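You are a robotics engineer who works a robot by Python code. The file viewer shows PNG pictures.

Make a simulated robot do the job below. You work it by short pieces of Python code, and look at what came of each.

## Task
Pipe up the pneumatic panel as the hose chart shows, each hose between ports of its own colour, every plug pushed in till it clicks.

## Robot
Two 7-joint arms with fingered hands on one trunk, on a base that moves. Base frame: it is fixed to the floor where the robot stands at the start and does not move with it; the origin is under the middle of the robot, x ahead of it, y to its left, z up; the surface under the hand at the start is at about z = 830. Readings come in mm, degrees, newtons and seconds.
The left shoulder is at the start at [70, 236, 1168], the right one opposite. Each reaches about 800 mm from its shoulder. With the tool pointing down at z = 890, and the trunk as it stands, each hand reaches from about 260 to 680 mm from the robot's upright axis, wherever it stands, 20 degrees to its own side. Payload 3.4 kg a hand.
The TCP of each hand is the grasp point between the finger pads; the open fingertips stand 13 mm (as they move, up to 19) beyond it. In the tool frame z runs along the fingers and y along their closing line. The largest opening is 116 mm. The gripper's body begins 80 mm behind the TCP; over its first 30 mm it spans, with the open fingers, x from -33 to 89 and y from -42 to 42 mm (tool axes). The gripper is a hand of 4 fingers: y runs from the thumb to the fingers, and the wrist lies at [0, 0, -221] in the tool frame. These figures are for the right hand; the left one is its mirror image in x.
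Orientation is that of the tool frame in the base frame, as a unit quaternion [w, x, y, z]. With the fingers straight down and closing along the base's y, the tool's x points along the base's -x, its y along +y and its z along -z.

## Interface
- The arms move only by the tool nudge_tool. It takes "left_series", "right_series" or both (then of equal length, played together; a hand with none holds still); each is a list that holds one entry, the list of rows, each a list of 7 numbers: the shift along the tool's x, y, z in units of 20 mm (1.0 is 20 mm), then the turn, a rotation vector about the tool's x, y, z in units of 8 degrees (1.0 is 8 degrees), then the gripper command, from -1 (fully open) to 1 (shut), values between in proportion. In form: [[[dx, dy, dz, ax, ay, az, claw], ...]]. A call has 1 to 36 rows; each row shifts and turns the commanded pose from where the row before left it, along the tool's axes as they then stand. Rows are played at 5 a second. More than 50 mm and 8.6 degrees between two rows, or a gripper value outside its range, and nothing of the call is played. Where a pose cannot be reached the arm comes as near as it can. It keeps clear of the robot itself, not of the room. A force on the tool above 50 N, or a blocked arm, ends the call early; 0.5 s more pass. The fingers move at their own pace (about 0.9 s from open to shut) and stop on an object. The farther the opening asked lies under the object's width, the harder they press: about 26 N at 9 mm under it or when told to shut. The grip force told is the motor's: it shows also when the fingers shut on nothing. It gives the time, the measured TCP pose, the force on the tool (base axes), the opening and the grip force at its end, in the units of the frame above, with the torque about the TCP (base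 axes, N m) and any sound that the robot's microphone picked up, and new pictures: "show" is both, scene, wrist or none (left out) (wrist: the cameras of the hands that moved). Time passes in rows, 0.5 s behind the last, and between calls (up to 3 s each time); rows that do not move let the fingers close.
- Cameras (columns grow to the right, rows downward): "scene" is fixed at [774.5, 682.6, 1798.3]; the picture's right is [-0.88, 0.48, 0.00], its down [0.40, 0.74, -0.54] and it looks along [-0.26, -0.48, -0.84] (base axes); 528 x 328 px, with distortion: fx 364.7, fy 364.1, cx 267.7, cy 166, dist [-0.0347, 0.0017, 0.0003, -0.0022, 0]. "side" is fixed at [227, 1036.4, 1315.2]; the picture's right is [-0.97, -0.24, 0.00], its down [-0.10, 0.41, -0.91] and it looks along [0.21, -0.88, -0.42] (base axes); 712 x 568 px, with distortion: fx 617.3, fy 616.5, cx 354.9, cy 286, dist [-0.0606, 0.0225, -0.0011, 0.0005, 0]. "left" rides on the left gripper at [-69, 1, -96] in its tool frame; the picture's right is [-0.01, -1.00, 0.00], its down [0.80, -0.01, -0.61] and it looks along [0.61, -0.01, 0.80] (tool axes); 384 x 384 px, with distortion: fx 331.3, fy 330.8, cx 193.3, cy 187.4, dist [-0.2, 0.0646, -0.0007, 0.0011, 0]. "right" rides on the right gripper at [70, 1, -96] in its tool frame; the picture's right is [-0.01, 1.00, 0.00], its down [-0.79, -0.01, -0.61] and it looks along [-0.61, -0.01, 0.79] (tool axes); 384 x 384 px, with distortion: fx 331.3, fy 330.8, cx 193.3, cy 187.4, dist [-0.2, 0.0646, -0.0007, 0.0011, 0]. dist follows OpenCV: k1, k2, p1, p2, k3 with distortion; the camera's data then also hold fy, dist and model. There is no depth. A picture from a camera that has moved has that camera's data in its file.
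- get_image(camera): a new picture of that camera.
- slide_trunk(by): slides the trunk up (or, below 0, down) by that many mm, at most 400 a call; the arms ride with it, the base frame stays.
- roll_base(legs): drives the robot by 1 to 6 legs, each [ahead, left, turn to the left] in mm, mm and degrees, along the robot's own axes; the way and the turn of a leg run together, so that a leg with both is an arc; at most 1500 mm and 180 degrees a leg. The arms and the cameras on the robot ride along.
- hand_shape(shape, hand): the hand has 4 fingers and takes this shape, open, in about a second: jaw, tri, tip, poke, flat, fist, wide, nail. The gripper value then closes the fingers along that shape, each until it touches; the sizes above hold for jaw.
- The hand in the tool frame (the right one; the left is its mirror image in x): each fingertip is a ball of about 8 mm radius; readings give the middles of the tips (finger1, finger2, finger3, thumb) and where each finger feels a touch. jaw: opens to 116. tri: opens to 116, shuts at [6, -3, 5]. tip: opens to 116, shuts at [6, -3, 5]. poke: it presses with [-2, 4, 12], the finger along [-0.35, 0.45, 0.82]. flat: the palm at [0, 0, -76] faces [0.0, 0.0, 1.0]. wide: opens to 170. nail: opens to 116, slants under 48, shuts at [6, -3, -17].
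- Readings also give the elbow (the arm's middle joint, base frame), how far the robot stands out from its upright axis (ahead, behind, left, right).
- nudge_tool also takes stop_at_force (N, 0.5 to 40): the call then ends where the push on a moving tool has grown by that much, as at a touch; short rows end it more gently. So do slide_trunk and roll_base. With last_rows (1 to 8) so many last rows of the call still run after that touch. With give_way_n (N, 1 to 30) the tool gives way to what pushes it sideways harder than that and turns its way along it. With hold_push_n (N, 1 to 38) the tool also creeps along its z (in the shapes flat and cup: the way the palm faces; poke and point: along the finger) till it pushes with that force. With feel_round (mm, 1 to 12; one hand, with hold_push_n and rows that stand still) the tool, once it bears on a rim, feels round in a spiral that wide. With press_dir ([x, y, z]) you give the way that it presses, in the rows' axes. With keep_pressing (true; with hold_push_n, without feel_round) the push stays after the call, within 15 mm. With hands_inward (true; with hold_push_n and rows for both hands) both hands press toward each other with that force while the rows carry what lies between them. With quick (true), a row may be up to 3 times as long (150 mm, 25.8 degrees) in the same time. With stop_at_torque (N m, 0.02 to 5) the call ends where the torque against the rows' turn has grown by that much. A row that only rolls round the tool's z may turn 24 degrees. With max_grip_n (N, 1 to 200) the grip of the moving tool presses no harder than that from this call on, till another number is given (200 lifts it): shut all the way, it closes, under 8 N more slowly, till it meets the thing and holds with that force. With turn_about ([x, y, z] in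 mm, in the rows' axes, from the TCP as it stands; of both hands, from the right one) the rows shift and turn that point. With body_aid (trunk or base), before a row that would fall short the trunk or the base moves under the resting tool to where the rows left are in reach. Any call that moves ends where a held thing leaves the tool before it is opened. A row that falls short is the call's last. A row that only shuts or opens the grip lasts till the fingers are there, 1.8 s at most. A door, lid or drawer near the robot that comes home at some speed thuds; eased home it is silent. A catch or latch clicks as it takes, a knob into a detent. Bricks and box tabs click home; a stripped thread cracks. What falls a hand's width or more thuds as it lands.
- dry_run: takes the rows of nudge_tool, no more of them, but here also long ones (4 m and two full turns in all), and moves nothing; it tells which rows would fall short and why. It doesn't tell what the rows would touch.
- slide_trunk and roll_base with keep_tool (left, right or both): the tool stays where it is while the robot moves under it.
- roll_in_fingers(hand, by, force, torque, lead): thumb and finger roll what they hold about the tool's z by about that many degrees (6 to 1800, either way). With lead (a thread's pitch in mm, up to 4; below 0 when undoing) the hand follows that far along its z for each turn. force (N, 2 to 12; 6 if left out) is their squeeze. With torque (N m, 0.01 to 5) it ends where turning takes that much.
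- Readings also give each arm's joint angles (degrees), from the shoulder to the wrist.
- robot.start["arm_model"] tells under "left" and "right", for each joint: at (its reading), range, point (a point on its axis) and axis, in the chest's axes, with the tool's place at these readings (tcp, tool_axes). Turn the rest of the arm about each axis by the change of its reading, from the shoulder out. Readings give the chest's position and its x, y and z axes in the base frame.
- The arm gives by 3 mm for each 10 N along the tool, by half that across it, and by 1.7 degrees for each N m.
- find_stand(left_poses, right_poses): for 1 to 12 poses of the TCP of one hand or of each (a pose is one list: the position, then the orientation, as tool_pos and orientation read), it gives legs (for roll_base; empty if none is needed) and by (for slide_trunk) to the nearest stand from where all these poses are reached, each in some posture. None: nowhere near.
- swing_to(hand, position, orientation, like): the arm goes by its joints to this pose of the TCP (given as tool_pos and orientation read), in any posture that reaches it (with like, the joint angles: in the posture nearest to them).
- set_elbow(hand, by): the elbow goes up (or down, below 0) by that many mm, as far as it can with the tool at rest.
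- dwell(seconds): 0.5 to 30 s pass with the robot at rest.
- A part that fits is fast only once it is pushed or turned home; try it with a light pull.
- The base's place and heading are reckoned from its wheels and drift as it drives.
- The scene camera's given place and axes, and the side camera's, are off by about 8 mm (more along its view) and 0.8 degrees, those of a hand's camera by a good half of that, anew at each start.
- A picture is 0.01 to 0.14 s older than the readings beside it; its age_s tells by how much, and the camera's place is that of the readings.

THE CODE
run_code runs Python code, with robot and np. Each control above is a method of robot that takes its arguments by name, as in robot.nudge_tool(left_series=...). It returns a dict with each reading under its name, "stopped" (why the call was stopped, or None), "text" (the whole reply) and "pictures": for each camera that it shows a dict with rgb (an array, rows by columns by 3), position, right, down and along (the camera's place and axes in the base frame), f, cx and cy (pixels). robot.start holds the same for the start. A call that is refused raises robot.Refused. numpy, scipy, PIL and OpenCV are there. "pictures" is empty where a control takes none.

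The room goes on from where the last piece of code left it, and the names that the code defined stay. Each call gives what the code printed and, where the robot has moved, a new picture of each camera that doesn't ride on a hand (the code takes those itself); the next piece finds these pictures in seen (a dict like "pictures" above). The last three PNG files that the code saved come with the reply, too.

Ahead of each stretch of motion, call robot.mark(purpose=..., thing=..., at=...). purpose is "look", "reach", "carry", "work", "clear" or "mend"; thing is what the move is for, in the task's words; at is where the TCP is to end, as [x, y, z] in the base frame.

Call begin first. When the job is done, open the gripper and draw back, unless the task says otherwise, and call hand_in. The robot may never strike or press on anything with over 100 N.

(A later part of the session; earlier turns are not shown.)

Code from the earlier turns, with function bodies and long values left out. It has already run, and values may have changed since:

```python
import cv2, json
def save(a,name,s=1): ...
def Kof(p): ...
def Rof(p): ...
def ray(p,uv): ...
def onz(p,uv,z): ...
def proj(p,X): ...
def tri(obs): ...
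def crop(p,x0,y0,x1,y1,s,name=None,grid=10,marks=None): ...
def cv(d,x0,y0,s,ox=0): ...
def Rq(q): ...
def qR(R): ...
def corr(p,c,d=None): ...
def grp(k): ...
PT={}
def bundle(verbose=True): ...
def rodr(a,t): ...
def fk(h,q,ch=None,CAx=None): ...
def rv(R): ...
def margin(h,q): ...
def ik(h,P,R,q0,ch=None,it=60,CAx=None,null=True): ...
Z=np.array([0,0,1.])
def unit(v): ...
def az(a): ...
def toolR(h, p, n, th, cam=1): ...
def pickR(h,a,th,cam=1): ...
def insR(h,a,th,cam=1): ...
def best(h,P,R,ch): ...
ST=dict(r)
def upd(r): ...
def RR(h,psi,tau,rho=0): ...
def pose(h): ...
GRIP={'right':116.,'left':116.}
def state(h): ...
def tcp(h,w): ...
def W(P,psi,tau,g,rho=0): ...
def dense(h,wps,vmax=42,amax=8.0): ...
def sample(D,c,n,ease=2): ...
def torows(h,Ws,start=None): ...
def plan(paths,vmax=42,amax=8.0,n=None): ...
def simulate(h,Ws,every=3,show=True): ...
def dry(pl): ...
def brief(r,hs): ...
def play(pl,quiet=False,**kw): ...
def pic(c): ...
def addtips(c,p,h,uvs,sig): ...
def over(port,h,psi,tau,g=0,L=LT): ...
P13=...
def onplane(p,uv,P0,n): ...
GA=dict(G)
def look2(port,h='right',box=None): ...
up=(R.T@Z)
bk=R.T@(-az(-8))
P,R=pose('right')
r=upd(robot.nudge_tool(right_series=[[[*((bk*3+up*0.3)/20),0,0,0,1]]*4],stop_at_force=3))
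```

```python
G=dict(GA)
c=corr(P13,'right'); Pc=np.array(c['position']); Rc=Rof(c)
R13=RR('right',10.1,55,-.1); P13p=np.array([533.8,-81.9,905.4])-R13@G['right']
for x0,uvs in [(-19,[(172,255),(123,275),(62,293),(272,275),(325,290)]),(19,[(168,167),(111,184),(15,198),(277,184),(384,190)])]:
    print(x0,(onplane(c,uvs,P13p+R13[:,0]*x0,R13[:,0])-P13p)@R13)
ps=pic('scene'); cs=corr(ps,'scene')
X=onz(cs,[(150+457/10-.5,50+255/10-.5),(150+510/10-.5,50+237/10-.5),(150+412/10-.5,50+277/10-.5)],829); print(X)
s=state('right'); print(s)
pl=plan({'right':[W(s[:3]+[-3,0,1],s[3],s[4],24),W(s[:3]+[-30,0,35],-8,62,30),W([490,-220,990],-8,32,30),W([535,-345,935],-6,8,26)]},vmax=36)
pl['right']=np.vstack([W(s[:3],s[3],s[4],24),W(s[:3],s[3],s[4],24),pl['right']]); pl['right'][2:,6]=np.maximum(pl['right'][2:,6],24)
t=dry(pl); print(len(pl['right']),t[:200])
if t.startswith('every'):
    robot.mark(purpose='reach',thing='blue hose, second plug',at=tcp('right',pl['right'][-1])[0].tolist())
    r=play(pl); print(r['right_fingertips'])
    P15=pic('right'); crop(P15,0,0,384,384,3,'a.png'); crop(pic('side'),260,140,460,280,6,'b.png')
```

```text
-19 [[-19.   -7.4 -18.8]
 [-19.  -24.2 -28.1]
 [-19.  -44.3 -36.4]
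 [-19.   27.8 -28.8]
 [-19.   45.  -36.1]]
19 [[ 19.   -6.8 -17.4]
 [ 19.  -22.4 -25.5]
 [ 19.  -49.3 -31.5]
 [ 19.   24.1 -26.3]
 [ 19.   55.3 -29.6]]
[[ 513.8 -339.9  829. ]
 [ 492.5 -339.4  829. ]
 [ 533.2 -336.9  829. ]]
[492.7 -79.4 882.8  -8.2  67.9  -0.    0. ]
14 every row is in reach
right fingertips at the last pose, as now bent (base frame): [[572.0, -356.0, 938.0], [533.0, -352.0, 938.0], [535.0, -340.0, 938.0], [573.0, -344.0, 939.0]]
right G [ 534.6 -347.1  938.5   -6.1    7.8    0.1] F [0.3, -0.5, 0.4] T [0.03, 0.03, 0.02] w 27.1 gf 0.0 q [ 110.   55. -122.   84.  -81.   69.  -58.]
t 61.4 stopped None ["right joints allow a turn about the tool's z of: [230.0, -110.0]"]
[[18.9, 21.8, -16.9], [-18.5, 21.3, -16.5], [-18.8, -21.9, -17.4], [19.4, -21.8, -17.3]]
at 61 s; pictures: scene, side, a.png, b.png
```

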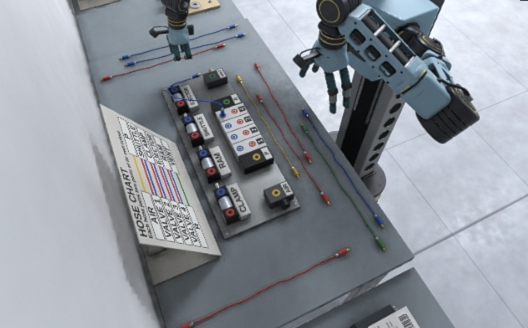

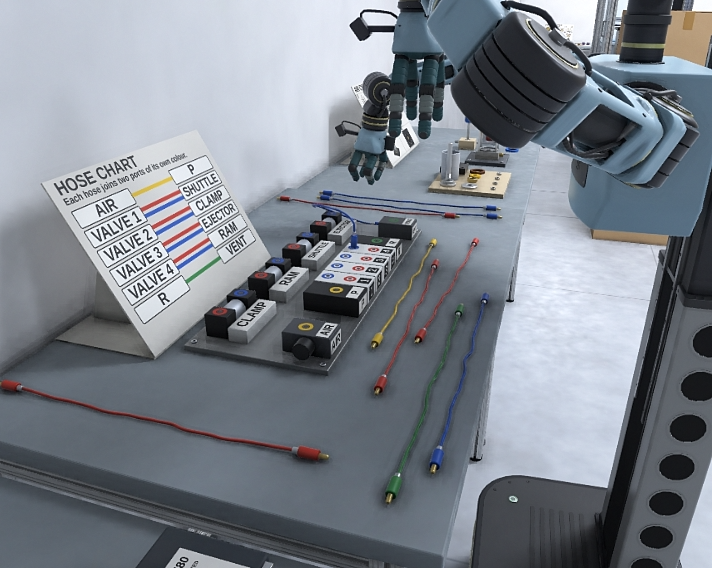

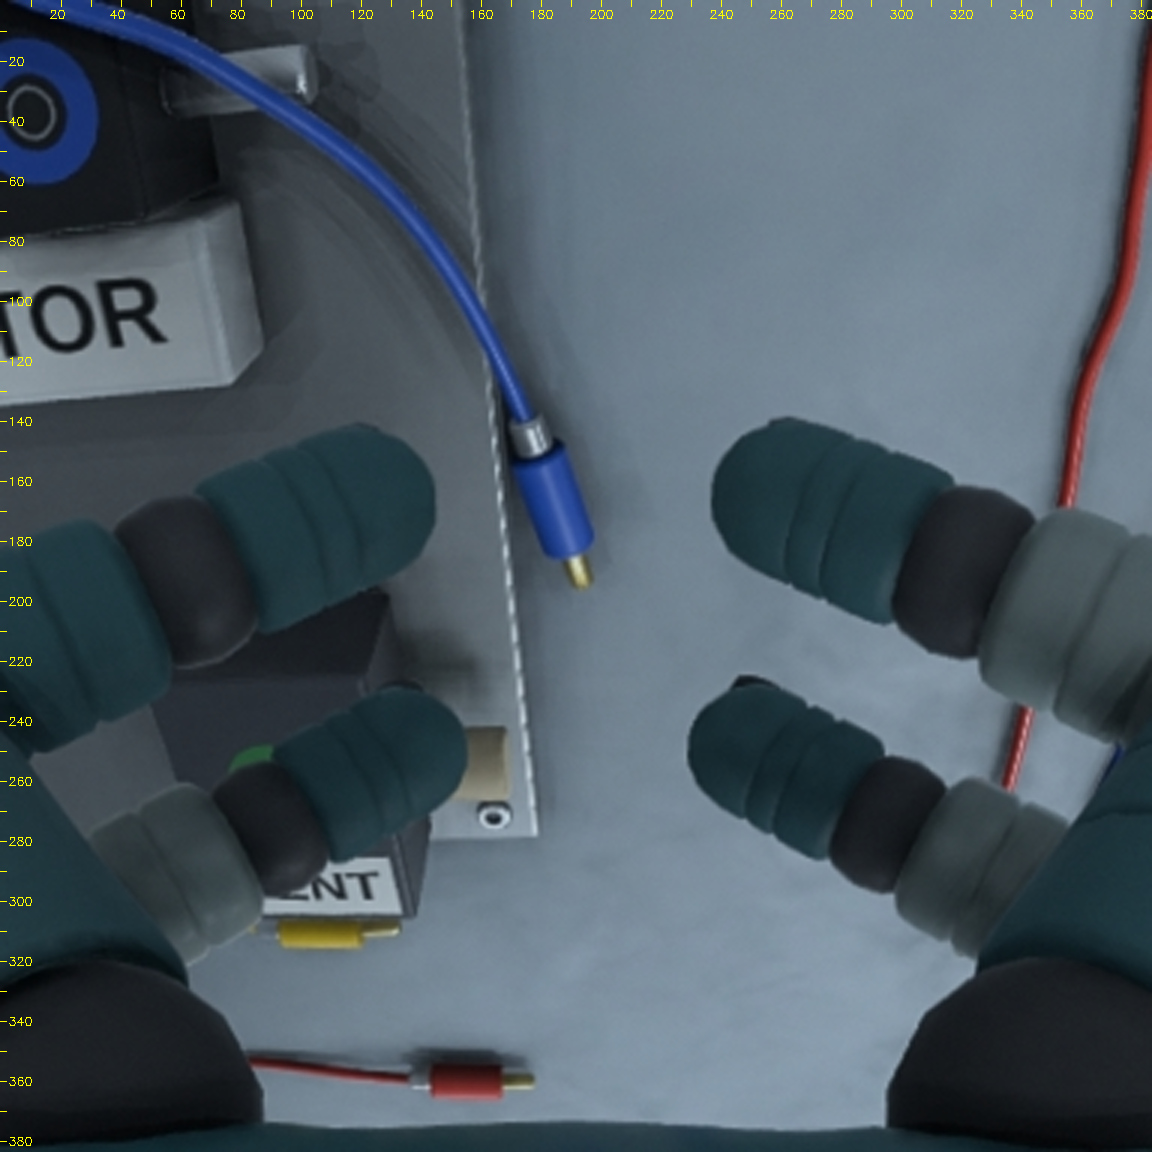

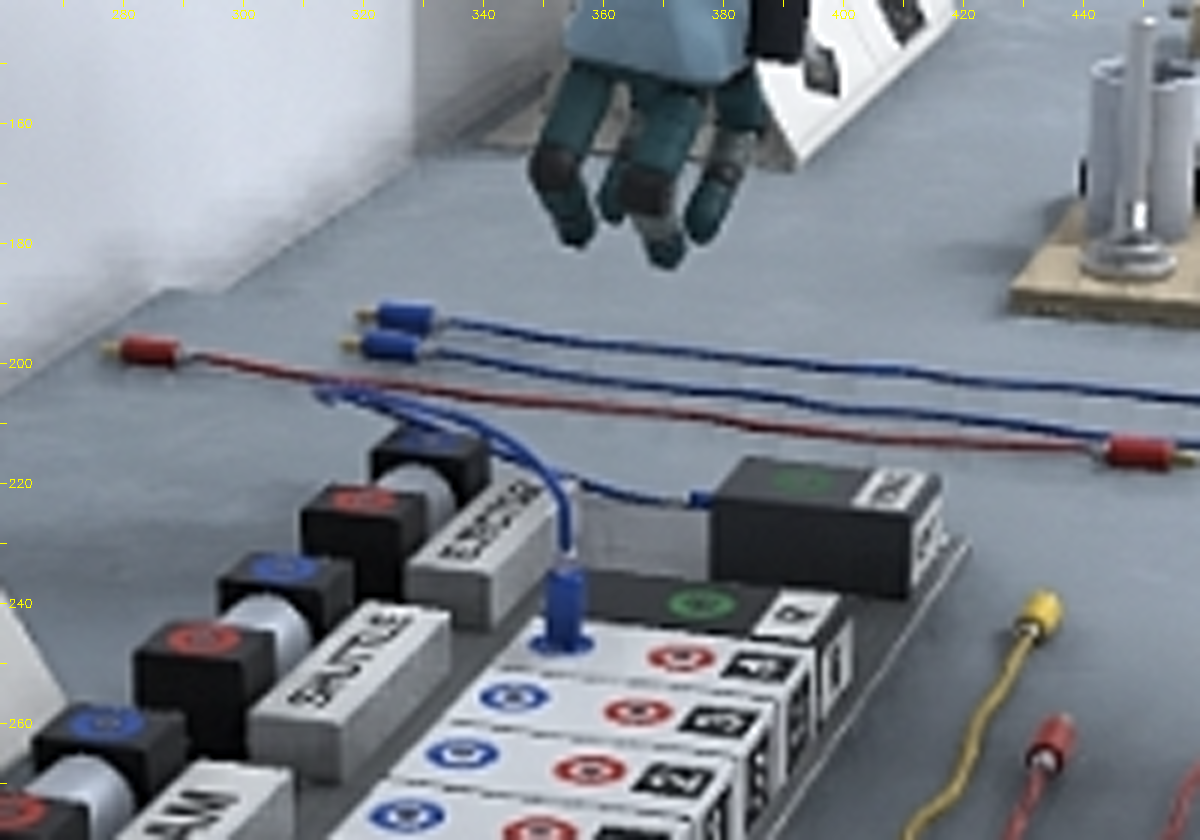

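```python
def px(pts,x0,y0,s): return np.array(pts,float)/s-.5+[x0,y0]
def dpoly(q,poly):
    a=poly[:-1];b=poly[1:];ab=b-a
    t=np.clip(((q[:,None]-a)*ab).sum(-1)/(ab*ab).sum(-1),0,1); return np.linalg.norm(q[:,None]-(a+t[...,None]*ab),axis=-1).min(1)
def curve3(c1,uvs,c2,poly,zr=(822,1000)):
    out=[]
    for uv in uvs:
        X=np.array([onz(c1,uv,z) for z in np.arange(*zr,0.5)]); d=dpoly(proj(c2,X),poly); i=d.argmin(); out.append([*X[i],d[i]])
    return np.array(out)
PS3=pic('side'); c=corr(P15,'right'); cs=corr(PS3,'side')
crop(PS3,330,205,390,235,20,'a.png',grid=5)
C3=curve3(c,px([(527,421),(505,370),(478,315),(445,255),(405,200),(350,155),(290,115),(230,78)],0,0,3),cs,px([(720,499),(682,501),(650,499),(620,495),(585,484),(550,474),(500,452),(430,425),(370,403)],260,140,6),(822,900)); print(C3)
print('plug',onz(c,px([(553,500),(581,588),(527,421)],0,0,3),829))
for z in (830,832): print('edge',onz(c,px([(465,60),(487,330),(536,835)],0,0,3),z))
print('plate corner',tri([(c,px([(537,836)],0,0,3)[0]),(cs,px([(970,538)],260,140,6)[0])]))
print('label corner',tri([(c,px([(232,387)],0,0,3)[0]),(cs,px([(575,484)],260,140,6)[0])]))
print('EJb',proj(c,PT['EJb']),px([(33,112)],0,0,3),'rod end',onz(c,px([(310,70)],0,0,3),851))
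```

```text
[[ 537.2 -337.1  830.     0.1]
 [ 549.6 -334.2  831.     0.1]
 [ 562.8 -330.8  834.     0.1]
 [ 576.7 -327.   839.     0.1]
 [ 588.8 -322.1  844.     0. ]
 [ 598.9 -315.1  850.5    0.1]
 [ 607.6 -307.6  856.5    0.1]
 [ 615.3 -300.5  862.     0.1]]
plug [[ 517.3 -340.1  829. ]
 [ 493.5 -343.7  829. ]
 [ 536.8 -337.   829. ]]
edge [[ 611.5 -335.3  830. ]
 [ 558.3 -331.6  830. ]
 [ 414.9 -322.   830. ]]
edge [[ 611.6 -335.5  832. ]
 [ 558.9 -331.9  832. ]
 [ 416.9 -322.3  832. ]]
plate corner (array([ 414.6, -322.3,  830.4]), [array([0.1, 0.2]), array([-0.1,  0.1])])
label corner (array([ 561.9, -283.5,  852.8]), [array([-1.3, -2.5]), array([ 0.7, -0.1])])
EJb [ 7.  37.2] [[10.5 36.8]] rod end [[ 614.2 -311.1  851. ]]
at 61 s; pictures: a.png
```

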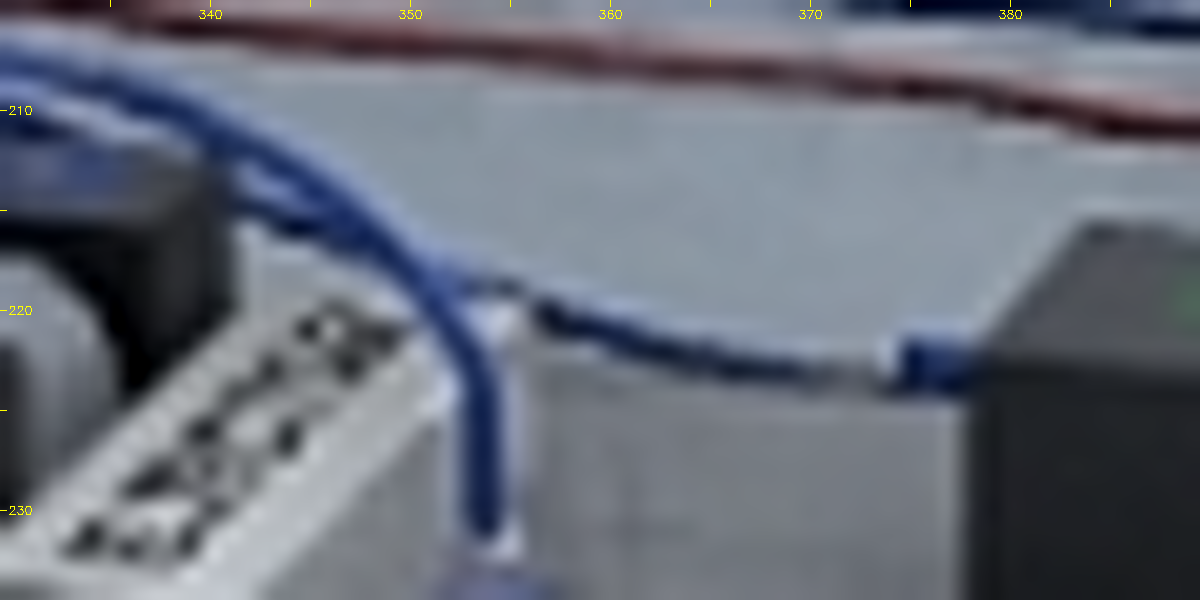

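```python
psi=10; out=-az(psi+90); c0=np.array([517.3,-340.1,0])+3*az(psi)+5*out
pl=plan({'right':[W(c0+[0,0,880],psi,0,26),W(c0+[0,0,852],psi,0,26)]},vmax=28)
robot.mark(purpose='reach',thing='blue hose, second plug',at=tcp('right',W(c0+32*out+[0,0,834],psi,0,26))[0].tolist())
r=play(pl)
p=pic('right'); a=crop(p,0,60,384,360,2,marks=[proj(corr(p,'right'),[517.3,-340.1,829])])
Ws=np.array([W(c0+d*out+[0,0,z],psi,0,26) for d,z in [(0,847),(0,843),(0,840),(2,839.5),(6,839.5),(10,839.5),(14,839),(18,836.5),(23,834.5),(28,834),(32,834),(34,834)]])
r=play({'right':Ws},stop_at_force=5)
P16=pic('right'); b=crop(P16,0,60,384,360,2); save(np.hstack([a,b]),'a.png'); crop(pic('scene'),160,40,240,100,10,'b.png');
```

```text
right G [ 521.5 -341.3  847.    10.     0.2    0.2] F [-0.1, 0.6, 0.1] T [0.0, -0.04, 0.02] w 27.1 gf 0.1 q [  97.   48. -123.   76.  -77.   64.  -77.]
t 62.7 stopped None ["right joints allow a turn about the tool's z of: [250.0, -90.0]"]
right G [ 523.5 -364.   842.6    9.9   -0.1    0.1] F [0.0, 0.8, 3.1] T [0.01, 0.06, -0.01] w 26.6 gf 0.1 q [  96.   48. -122.   72.  -76.   65.  -81.]
t 65.3 stopped stopped in row 10 (right hand): the force on the tool changed by as much as was asked; the commanded pose now lies on the row's line, as far along as the tool got ['right_touch: [-, -, [-18.1, -18.0, -10.2], -]', "right joints allow a turn about the tool's z of: [250.0, -90.0]", "stopped in row 10 (right hand): the force on the tool changed by as much as was asked; the commanded pose now lies on the row's line, as far along as the tool got"]
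at 66 s; pictures: scene, side, a.png, b.png
```

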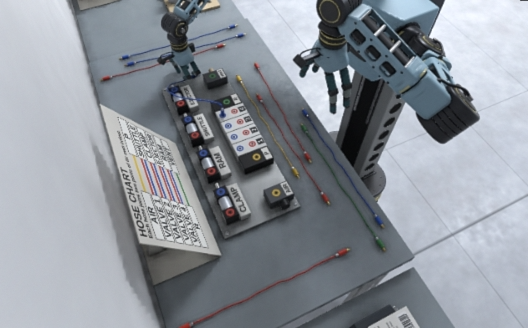

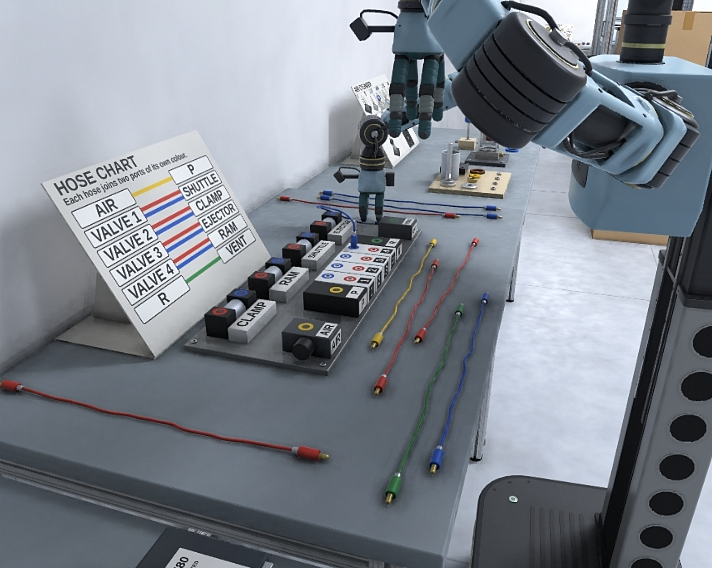

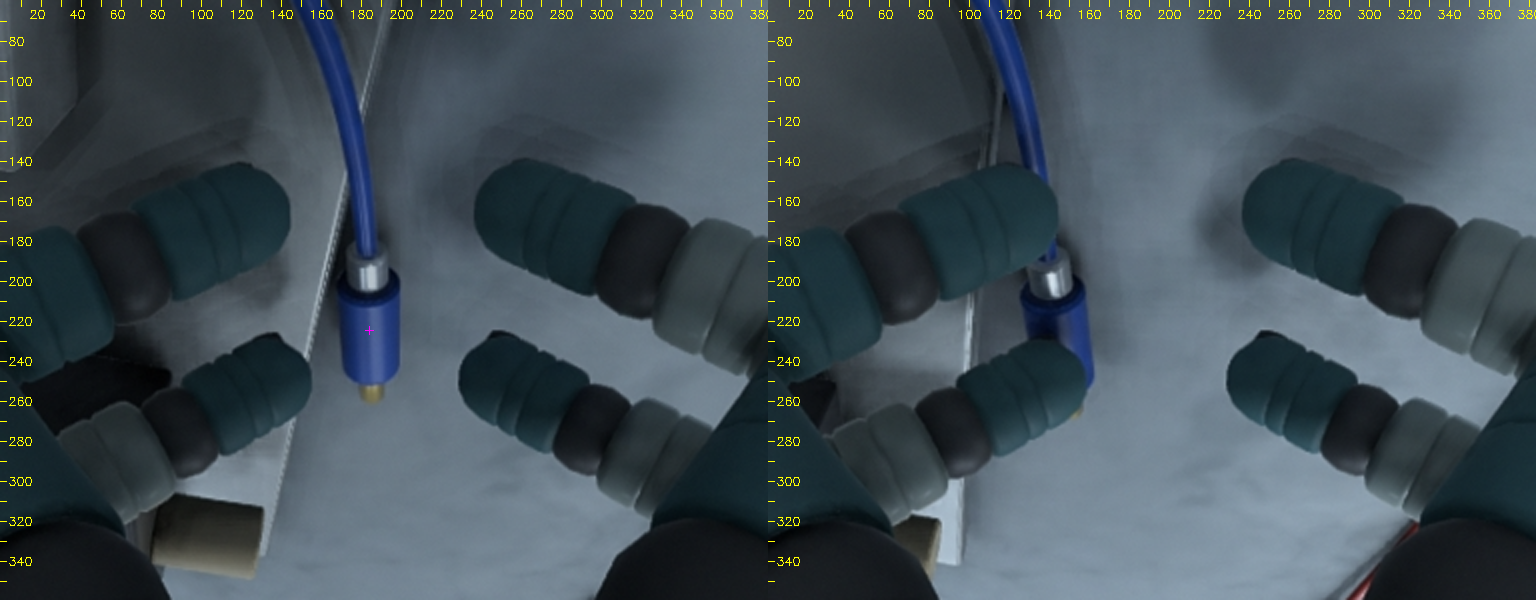

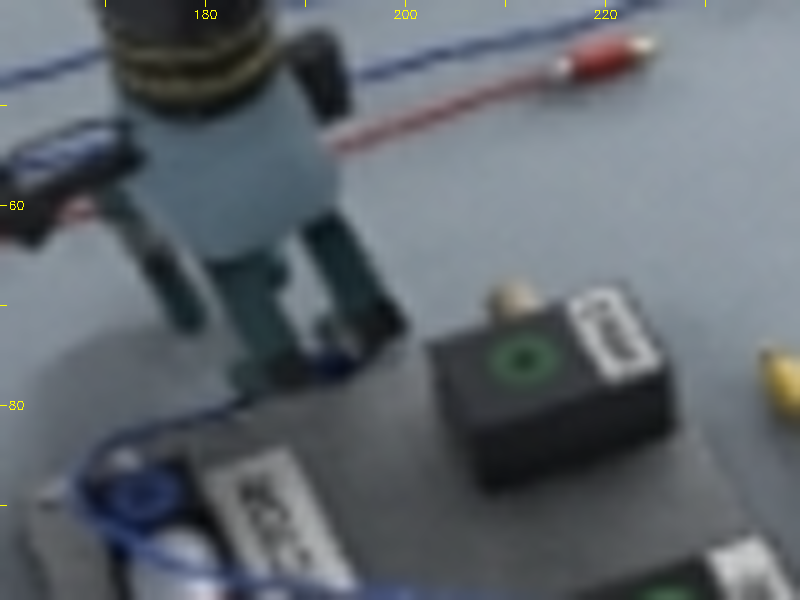

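```python
import re
def cmdpose(h):
    t=robot.dry_run(**{h+'_series':[[[0,0,0,0,0,0,float(np.clip(1-GRIP[h]/58,-1,1))]]]})['text']
    T=np.array(json.loads(re.search(h+r' fingertips at the last pose.*?: (\[\[.*?\]\])',t).group(1)))
    P,R=pose(h); F=np.array(ST[h+'_fingertips'])
    return (T-F@R.T).mean(0),R
print(cmdpose('right')[0]-pose('right')[0], ST['right_fingertips'])
print(ST['text'])
c=corr(P16,'right'); print(onz(c,[(143,205),(154,268),(139,188),(130,130),(113,62),(113,140),(96,340)],829))
```

```text
[ 0.1  0.9 -2.2] [[18.9, 21.8, -16.9], [-18.5, 21.3, -16.5], [-18.4, -20.2, -17.9], [19.4, -21.8, -17.3]]
t: 65.3
left_tool_pos: [356.0, 206.6, 1173.9]
left_orientation: [-0.001, 0.001, 1.0, -0.001]
left_ft_force: [0.2, -0.1, -0.1]
left_torque: [-0.04, -0.01, 0.0]
left_gripper_width: 116.0
left_finger_force: 0.0
left_shape: jaw
left_fingertips: [[-18.7, 65.7, 5.5], [18.8, 66.0, 5.0], [18.8, -65.6, 4.5], [-18.3, -66.0, 5.0]]
left_joint angles: [115.9, 55.2, -75.0, 113.7, -59.3, 115.5, -22.4]
left_elbow: [230.4, 443.3, 1252.8]
right_tool_pos: [542.2, -360.7, 825.1]
right_orientation: [-0.001, 0.996, 0.086, -0.001]
right_ft_force: [0.0, 0.8, 3.1]
right_torque: [0.01, 0.06, -0.01]
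right_gripper_width: 26.6
right_finger_force: 0.1
right_shape: nail
right_fingertips: [[18.9, 21.8, -16.9], [-18.5, 21.3, -16.5], [-18.4, -20.2, -17.9], [19.4, -21.8, -17.3]]
right_touch: [-, -, [-18.1, -18.0, -10.2], -]
right_joint angles: [95.6, 48.5, -122.5, 71.6, -76.4, 64.8, -81.0]
right_elbow: [269.3, -424.3, 1169.0]
right joints allow a turn about the tool's z of: [250.0, -90.0]
trunk travel left (down, up): [-673.0, 267.0]
robot x, y, heading: [-1.2, 0.2, 0.2]
stands out: [639.0, 263.0, 514.0, 497.0]
chest position: [3.3, -0.5, 1166.1]
chest axes: [[1.0, -0.0001, -0.0024], [0.0001, 1.0, 0.0], [0.0024, 0.0, 1.0]]
stopped in row 10 (right hand): the force on the tool changed by as much as was asked; the commanded pose now lies on the row's line, as far along as the tool got
[[ 532.3 -344.2  829. ]
 [ 495.2 -351.8  829. ]
 [ 540.3 -342.2  829. ]
 [ 563.4 -337.6  829. ]
 [ 584.9 -331.2  829. ]
 [ 558.9 -332.2  829. ]
 [ 415.2 -322.1  829. ]]
at 66 s; pictures: scene, side
```

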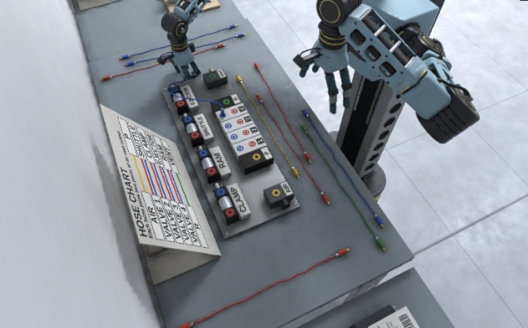

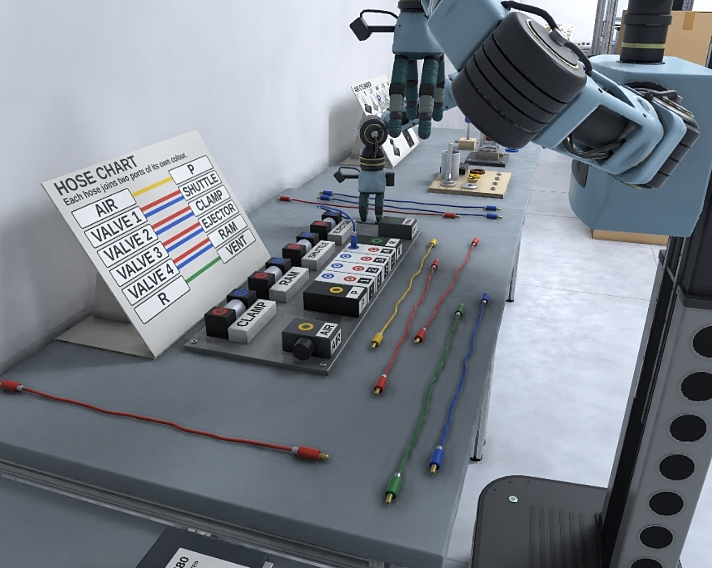

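```python
def cstate(h):
    s=state(h); Pc,R=cmdpose(h); s[:3]=Pc+R@G[h]; return s
def torows(h,Ws,start=None):
    P,R=cmdpose(h) if start is None else start; rows=[]
    for w in Ws:
        P2,R2=tcp(h,w); rows.append([*(R.T@(P2-P)/20),*(np.degrees(rv(R.T@R2))/8),float(np.clip(1-w[6]/58,-1,1))]); P,R=P2,R2
    return [[float(x) for x in r] for r in rows]
def plan(paths,vmax=42,amax=8.0,n=None):
    DD={h:dense(h,[cstate(h)]+list(w),vmax,amax) for h,w in paths.items()}
    m=max(c[-1] for D,c in DD.values())
    if n is None: n=int(np.ceil(m)) if m<=4 else int(np.ceil(m+1.45))
    return {h:sample(D,c,max(n,1)) for h,(D,c) in DD.items()}
c0=np.array([523,-354.5,0])
Ws=np.array([W(c0+d*out+[0,0,z],10,0,26) for d,z in [(4,843),(0,840),(0,837.5),(3,836),(6,834.5),(10,833),(15,832),(20,832),(25,832),(30,832)]])
robot.mark(purpose='mend',thing='blue hose, second plug',at=tcp('right',Ws[-1])[0].tolist())
r=play({'right':Ws},stop_at_force=7); print(cmdpose('right')[0]-pose('right')[0])
P16=pic('right'); crop(P16,0,0,384,384,3,'a.png'); crop(pic('scene'),160,40,240,100,10,'b.png');
```

```text
right G [ 524.5 -358.1  837.3   10.     0.     0.2] F [-0.4, -2.4, 2.5] T [0.07, -0.04, -0.01] w 24.6 gf 0.1 q [  95.   48. -122.   72.  -77.   64.  -80.]
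t 67.8 stopped stopped in row 6 (right hand): the force on the tool changed by as much as was asked; the commanded pose now lies on the row's line, as far along as the tool got ['right_touch: [-, -, -, [23.3, -19.6, -9.6]]', "right joints allow a turn about the tool's z of: [250.0, -90.0]", "stopped in row 6 (right hand): the force on the tool changed by as much as was asked; the commanded pose now lies on the row's line, as far along as the tool got"]
[-0.6  1.8 -1.2]
at 68 s; pictures: scene, side, a.png, b.png
```

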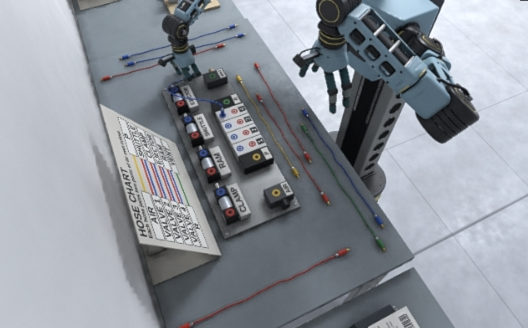

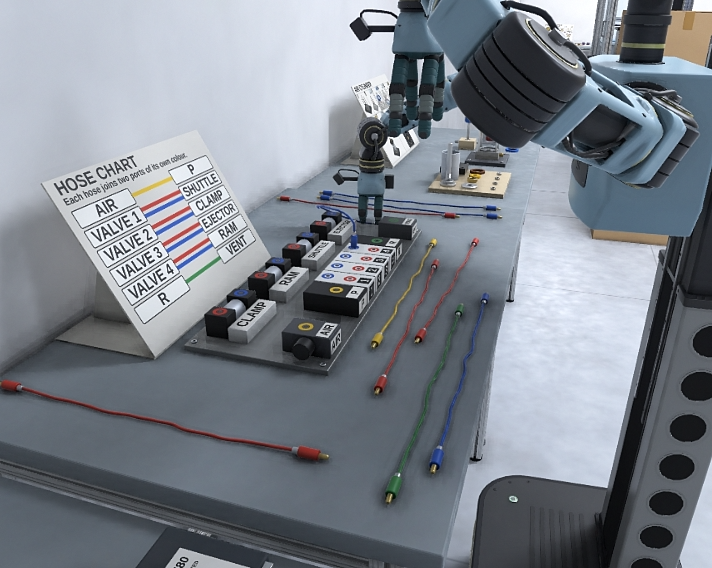

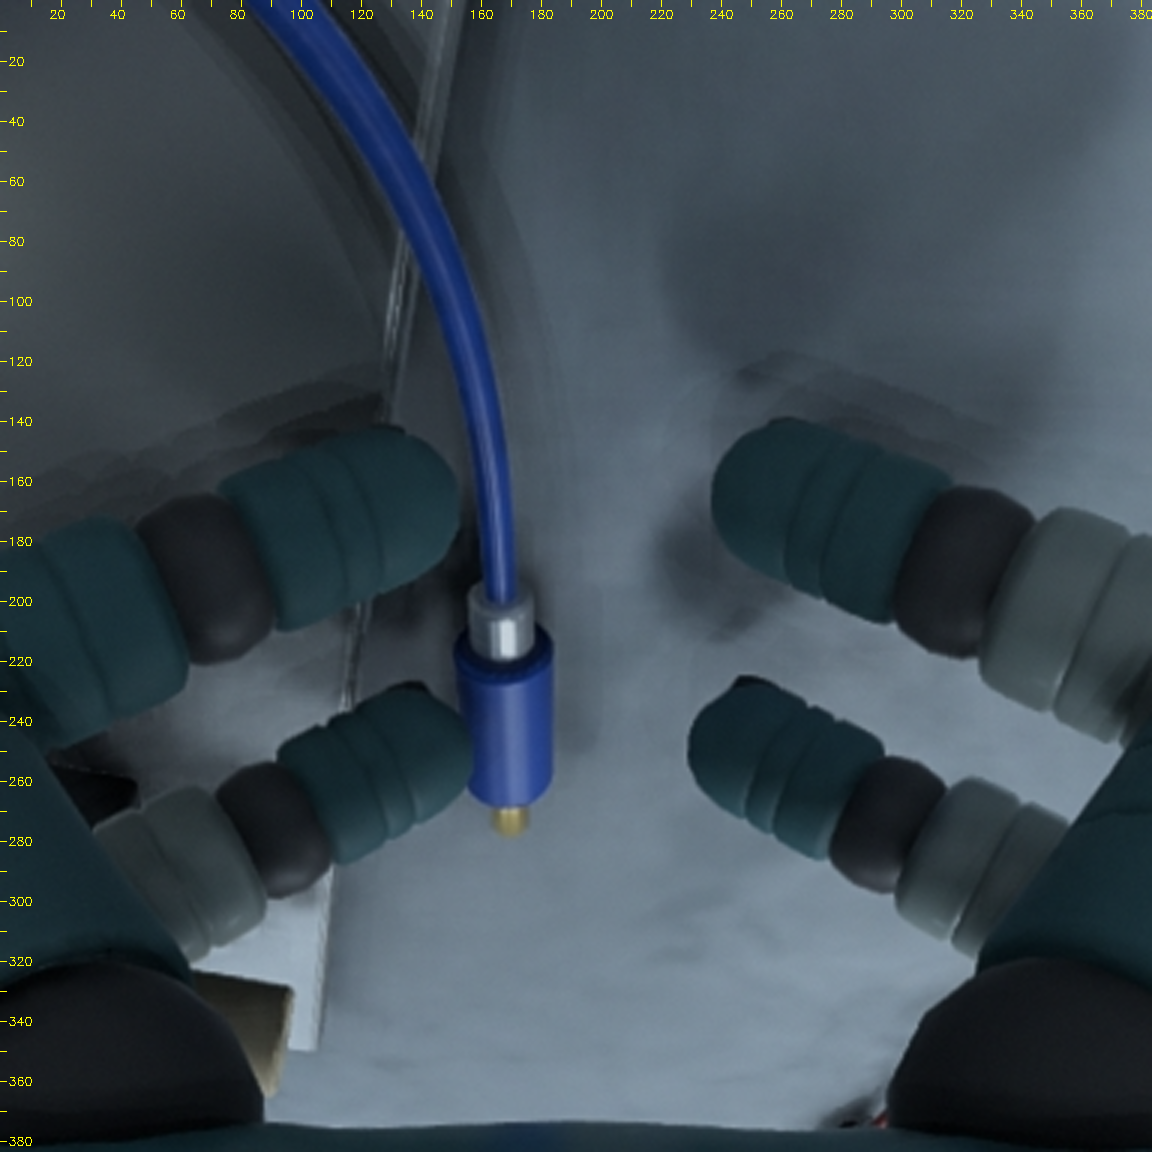

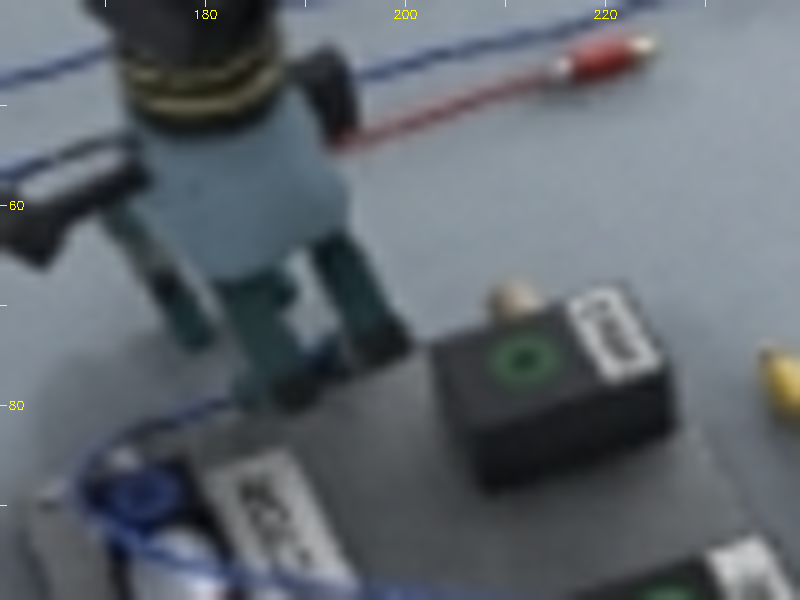

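```python
c0=state('right')[:3]*[1,1,0]
Ws=np.array([W(c0+d*out+[0,0,z],10,0,26) for d,z in [(1,837.5),(4,837.3),(8,836.3),(12,834.5),(16,833),(21,832),(26,832),(30,832)]])
robot.mark(purpose='mend',thing='blue hose, second plug',at=tcp('right',Ws[-1])[0].tolist())
r=play({'right':Ws},stop_at_force=7); print(cmdpose('right')[0]-pose('right')[0])
P16=pic('right'); crop(P16,0,0,384,384,3,'a.png'); PS3=pic('side'); crop(PS3,320,190,400,240,12,'b.png');
```

```text
right G [ 530.5 -387.5  833.    10.     0.1   -0.4] F [0.1, -0.7, -0.3] T [0.03, 0.0, 0.01] w 26.7 gf 0.1 q [  93.   48. -121.   67.  -76.   64.  -85.]
t 70.2 stopped None ["right joints allow a turn about the tool's z of: [260.0, -80.0]"]
[-1.2  0.2 -0.9]
at 70 s; pictures: scene, side, a.png, b.png
```

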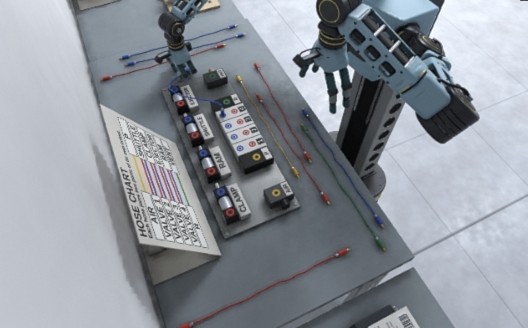

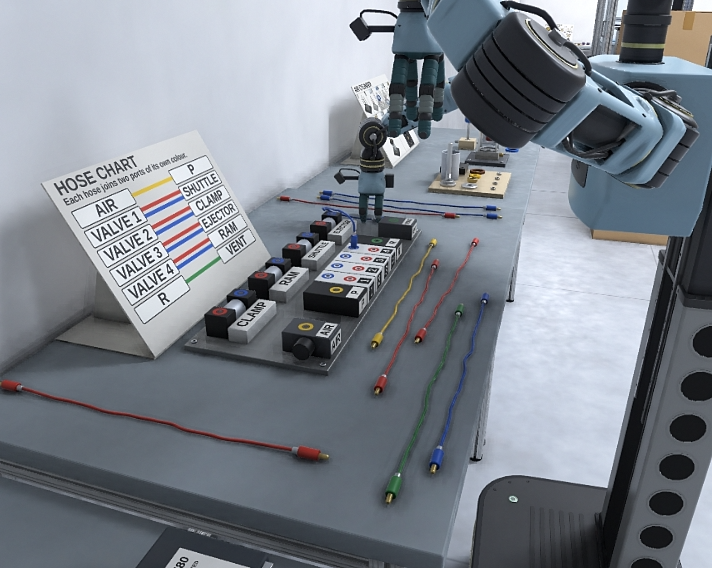

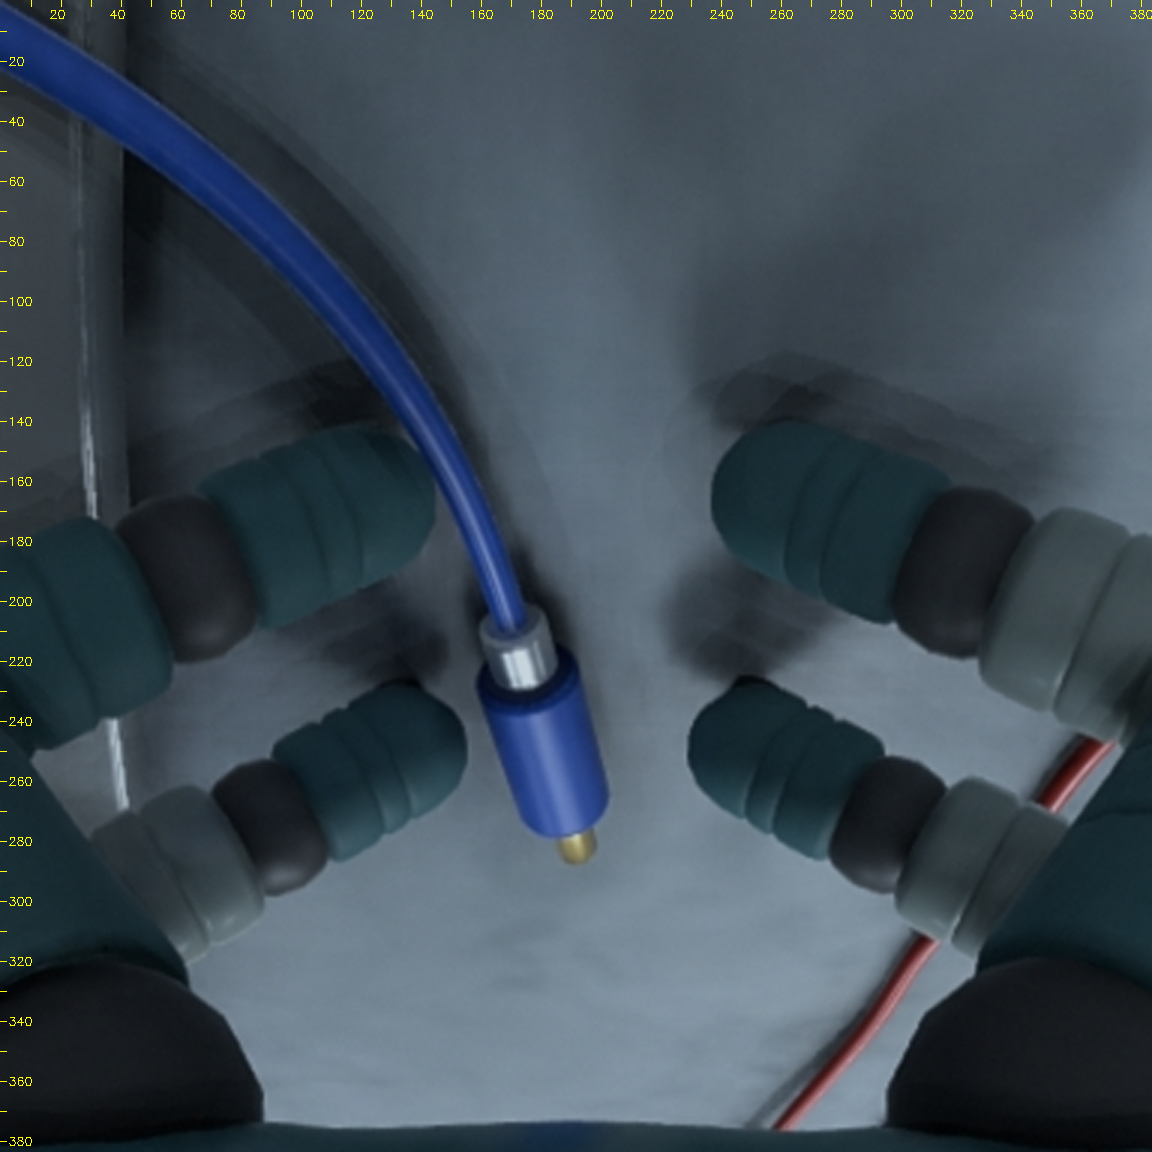

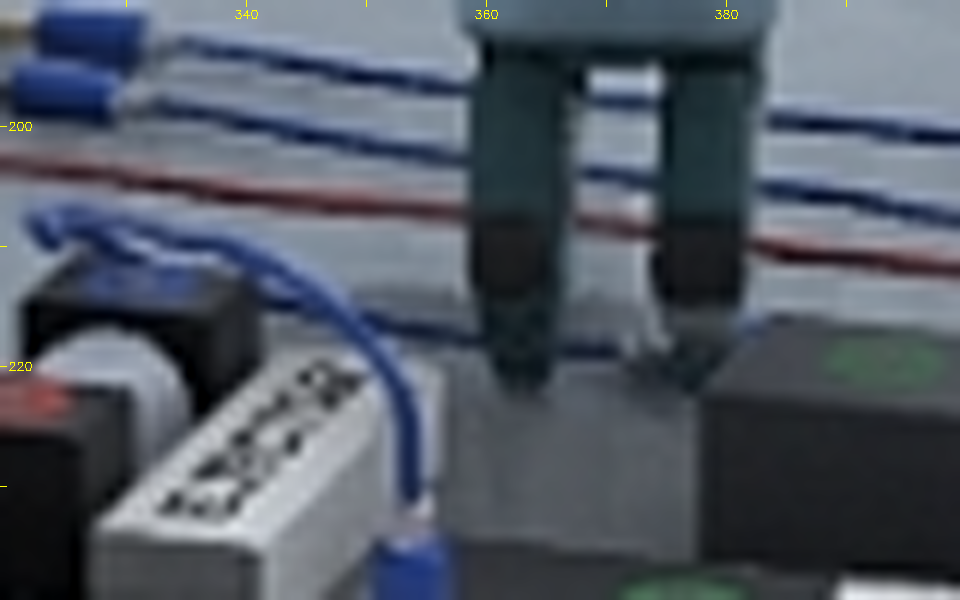

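```python
c=corr(P16,'right'); cs=corr(PS3,'side')
X=onz(c,px([(578,850),(513,628)],0,0,3),829); print(X)
C3=curve3(c,px([(480,540),(440,455),(385,365),(320,280),(240,195),(150,125)],0,0,3),cs,px([(620,349),(560,346),(460,335),(370,320),(260,295)],320,190,12),(822,870)); print(C3)
A=X[1]+9*unit(C3[0,:3]-X[1]); d=np.linalg.norm(C3[:,:2]-A[:2],axis=1); B=np.array([np.interp(38,d,C3[:,j]) for j in range(3)]); psi=np.degrees(np.arctan2(*(B-A)[1::-1])); print(A,B,psi)
print('inner B knuckle',B+64*az(psi+90),'inner B tip',B+21*az(psi+90))
```

```text
[[ 505.3 -392.7  829. ]
 [ 545.8 -378.3  829. ]]
[[ 556.9 -373.3  828.     0.1]
 [ 568.2 -368.2  830.     0.1]
 [ 578.6 -362.4  832.5    0. ]
 [ 587.4 -356.8  835.5    0.1]
 [ 595.  -350.7  838.5    0.1]
 [ 600.6 -344.7  841.5    0.1]]
[ 554.  -374.6  828.3] [ 587.5 -356.7  835.5] 28.167378798947787
inner B knuckle [ 557.3 -300.2  835.5] inner B tip [ 577.6 -338.1  835.5]
at 70 s; pictures: none, as the robot has not moved
```

```python
s=state('right')
Ws=np.array([W([537,-383.5,834],14,2,26),W([546,-378,835],18,4,23),W([A[0],A[1],834.5],21,5,18),W([A[0],A[1],832.5],21,5,17),W([A[0],A[1],831],21,5,17),W([A[0],A[1],829.5],21,5,17),W([A[0],A[1],828],21,5,17),W([A[0],A[1],826.5],21,5,17)])
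robot.mark(purpose='reach',thing='blue hose, second plug',at=tcp('right',Ws[-3])[0].tolist())
r=play({'right':Ws},stop_at_force=3); print(r['right_fingertips'])
p=pic('right'); a=crop(p,96,110,296,350,3)
r=upd(robot.nudge_tool(right_series=[[[0,0,0,0,0,0,1]]],hold_push_n=2,max_grip_n=7)); GRIP['right']=0; brief(r,['right']); print(r['right_fingertips'])
p=pic('right'); b=crop(p,96,110,296,350,3); save(np.hstack([a,b]),'a.png')
```

```text
right G [ 555.4 -373.6  829.3   21.     4.7    0.1] F [0.2, 0.3, 0.3] T [0.0, 0.02, 0.0] w 17.6 gf 0.1 q [  91.   46. -119.   64.  -76.   61.  -96.]
t 73.1 stopped stopped in row 8 (right hand): the force on the tool changed by as much as was asked; the commanded pose now lies on the row's line, as far along as the tool got ['right_touch: [-, [-22.7, 14.2, -7.8], -, -]', "right joints allow a turn about the tool's z of: [270.0, -70.0]", "stopped in row 8 (right hand): the force on the tool changed by as much as was asked; the commanded pose now lies on the row's line, as far along as the tool got"]
[[18.9, 17.1, -16.2], [-19.1, 17.2, -16.9], [-19.2, -17.6, -18.6], [19.8, -16.6, -17.5]]
right G [ 554.9 -373.7  829.8   21.     4.7    0.1] F [0.5, -0.4, 2.9] T [-0.06, 0.06, 0.0] w 0.2 gf 6.9 q [  91.   46. -119.   64.  -76.   61.  -96.]
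t 74.6 stopped None ['right_touch: [-, [-23.2, 5.7, -8.2], [-22.4, -3.6, -10.0], -]', "right joints allow a turn about the tool's z of: [270.0, -70.0]"]
[[18.5, 9.1, -16.3], [-18.9, 7.7, -17.3], [-18.4, -7.7, -16.7], [19.2, -8.2, -16.3]]
at 75 s; pictures: scene, side, a.png
```

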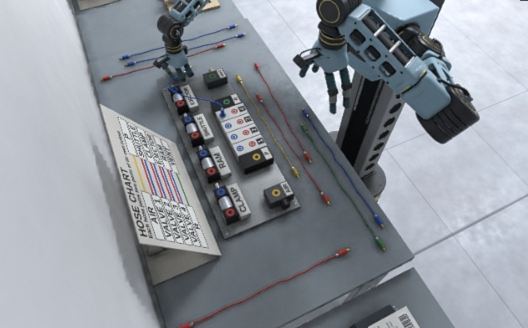

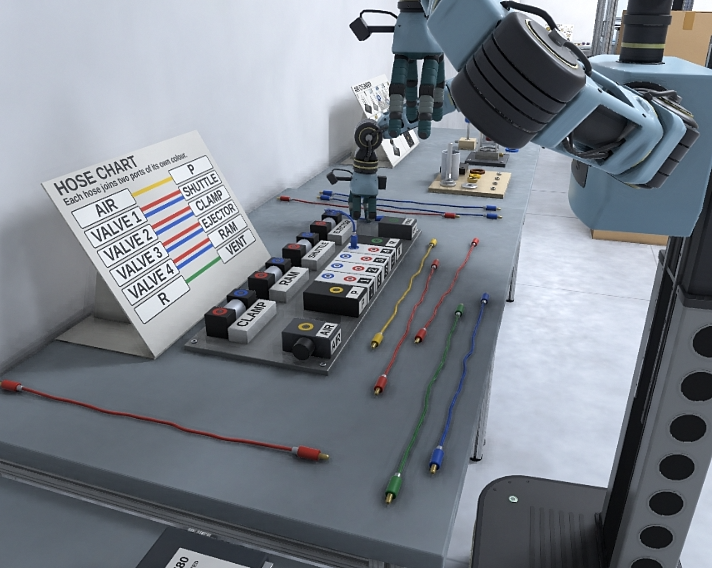

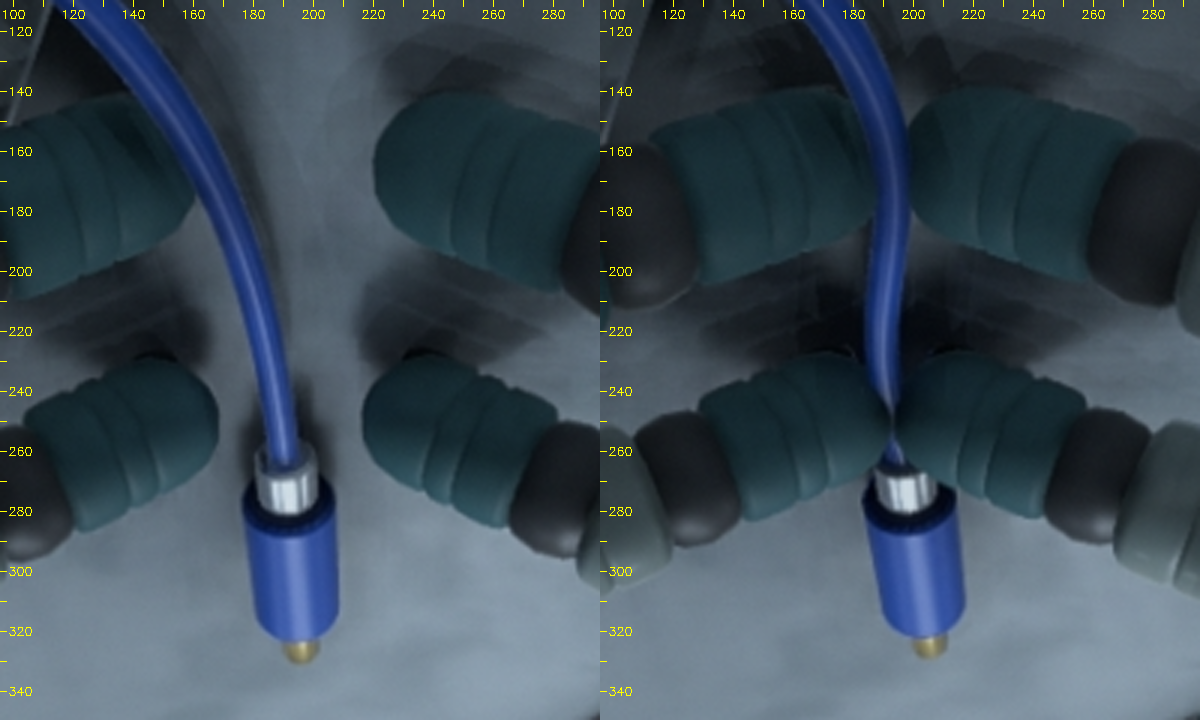

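```python
LT=52
s=cstate('right')
def carry_path(s,port,psi,tau,mid,h=15):
    e=over(PT[port],h,psi,tau,L=LT)
    return [W(s[:3]+[0,0,25],s[3],s[4],0)]+mid+[W(e[:3]+[-5,-10,35],psi,tau-5,0),e]
for psi,tau in [(-15,62),(-5,62),(5,62),(20,62),(40,62)]:
    pl=plan({'right':carry_path(s,'RAb',psi,tau,[W([575,-310,940],(21*2+psi)/3,20,0),W([620,-150,1000],(21+2*psi)/3,42,0)])},vmax=34)
    print(psi,tau,len(pl['right']),dry(pl).split('\n')[0][:170], round(simulate('right',pl['right'],show=False)))
```

```text
-15 62 17 every row is in reach 14
-5 62 18 every row is in reach 18
5 62 18 every row is in reach 14
20 62 18 every row is in reach 7
40 62 18 every row is in reach 27
at 75 s; pictures: scene, side
```

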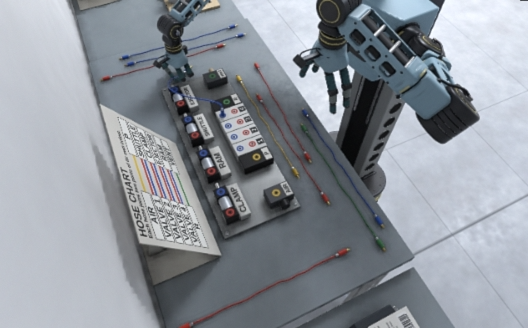

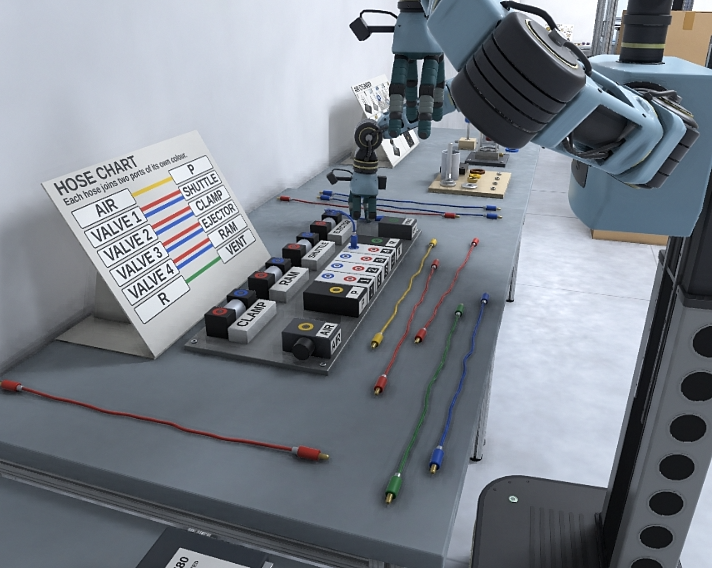

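```python
pl=plan({'right':[W(s[:3]+[0,0,20],s[3],s[4],0),W([562,-355,890],18,10,0)]},vmax=16)
robot.mark(purpose='carry',thing='blue hose, second plug',at=tcp('right',over(PT['RAb'],15,-5,62,L=LT))[0].tolist())
r=play(pl); print(r['right_fingertips'])
p=pic('right'); a=crop(p,96,110,296,350,3); PS3=pic('side'); b=crop(PS3,325,170,405,242,10); save(np.hstack([a,b]),'a.png')
```

```text
right G [ 560.3 -355.2  890.7   18.1   10.     0. ] F [-0.2, -0.7, -0.3] T [-0.01, 0.0, -0.01] w 0.2 gf 6.8 q [  99.   52. -117.   75.  -80.   62.  -87.]
t 76.4 stopped None ["right joints allow a turn about the tool's z of: [260.0, -80.0]"]
[[18.5, 9.1, -16.3], [-18.9, 7.7, -17.3], [-18.4, -7.7, -16.7], [19.2, -8.2, -16.3]]
at 76 s; pictures: scene, side, a.png
```

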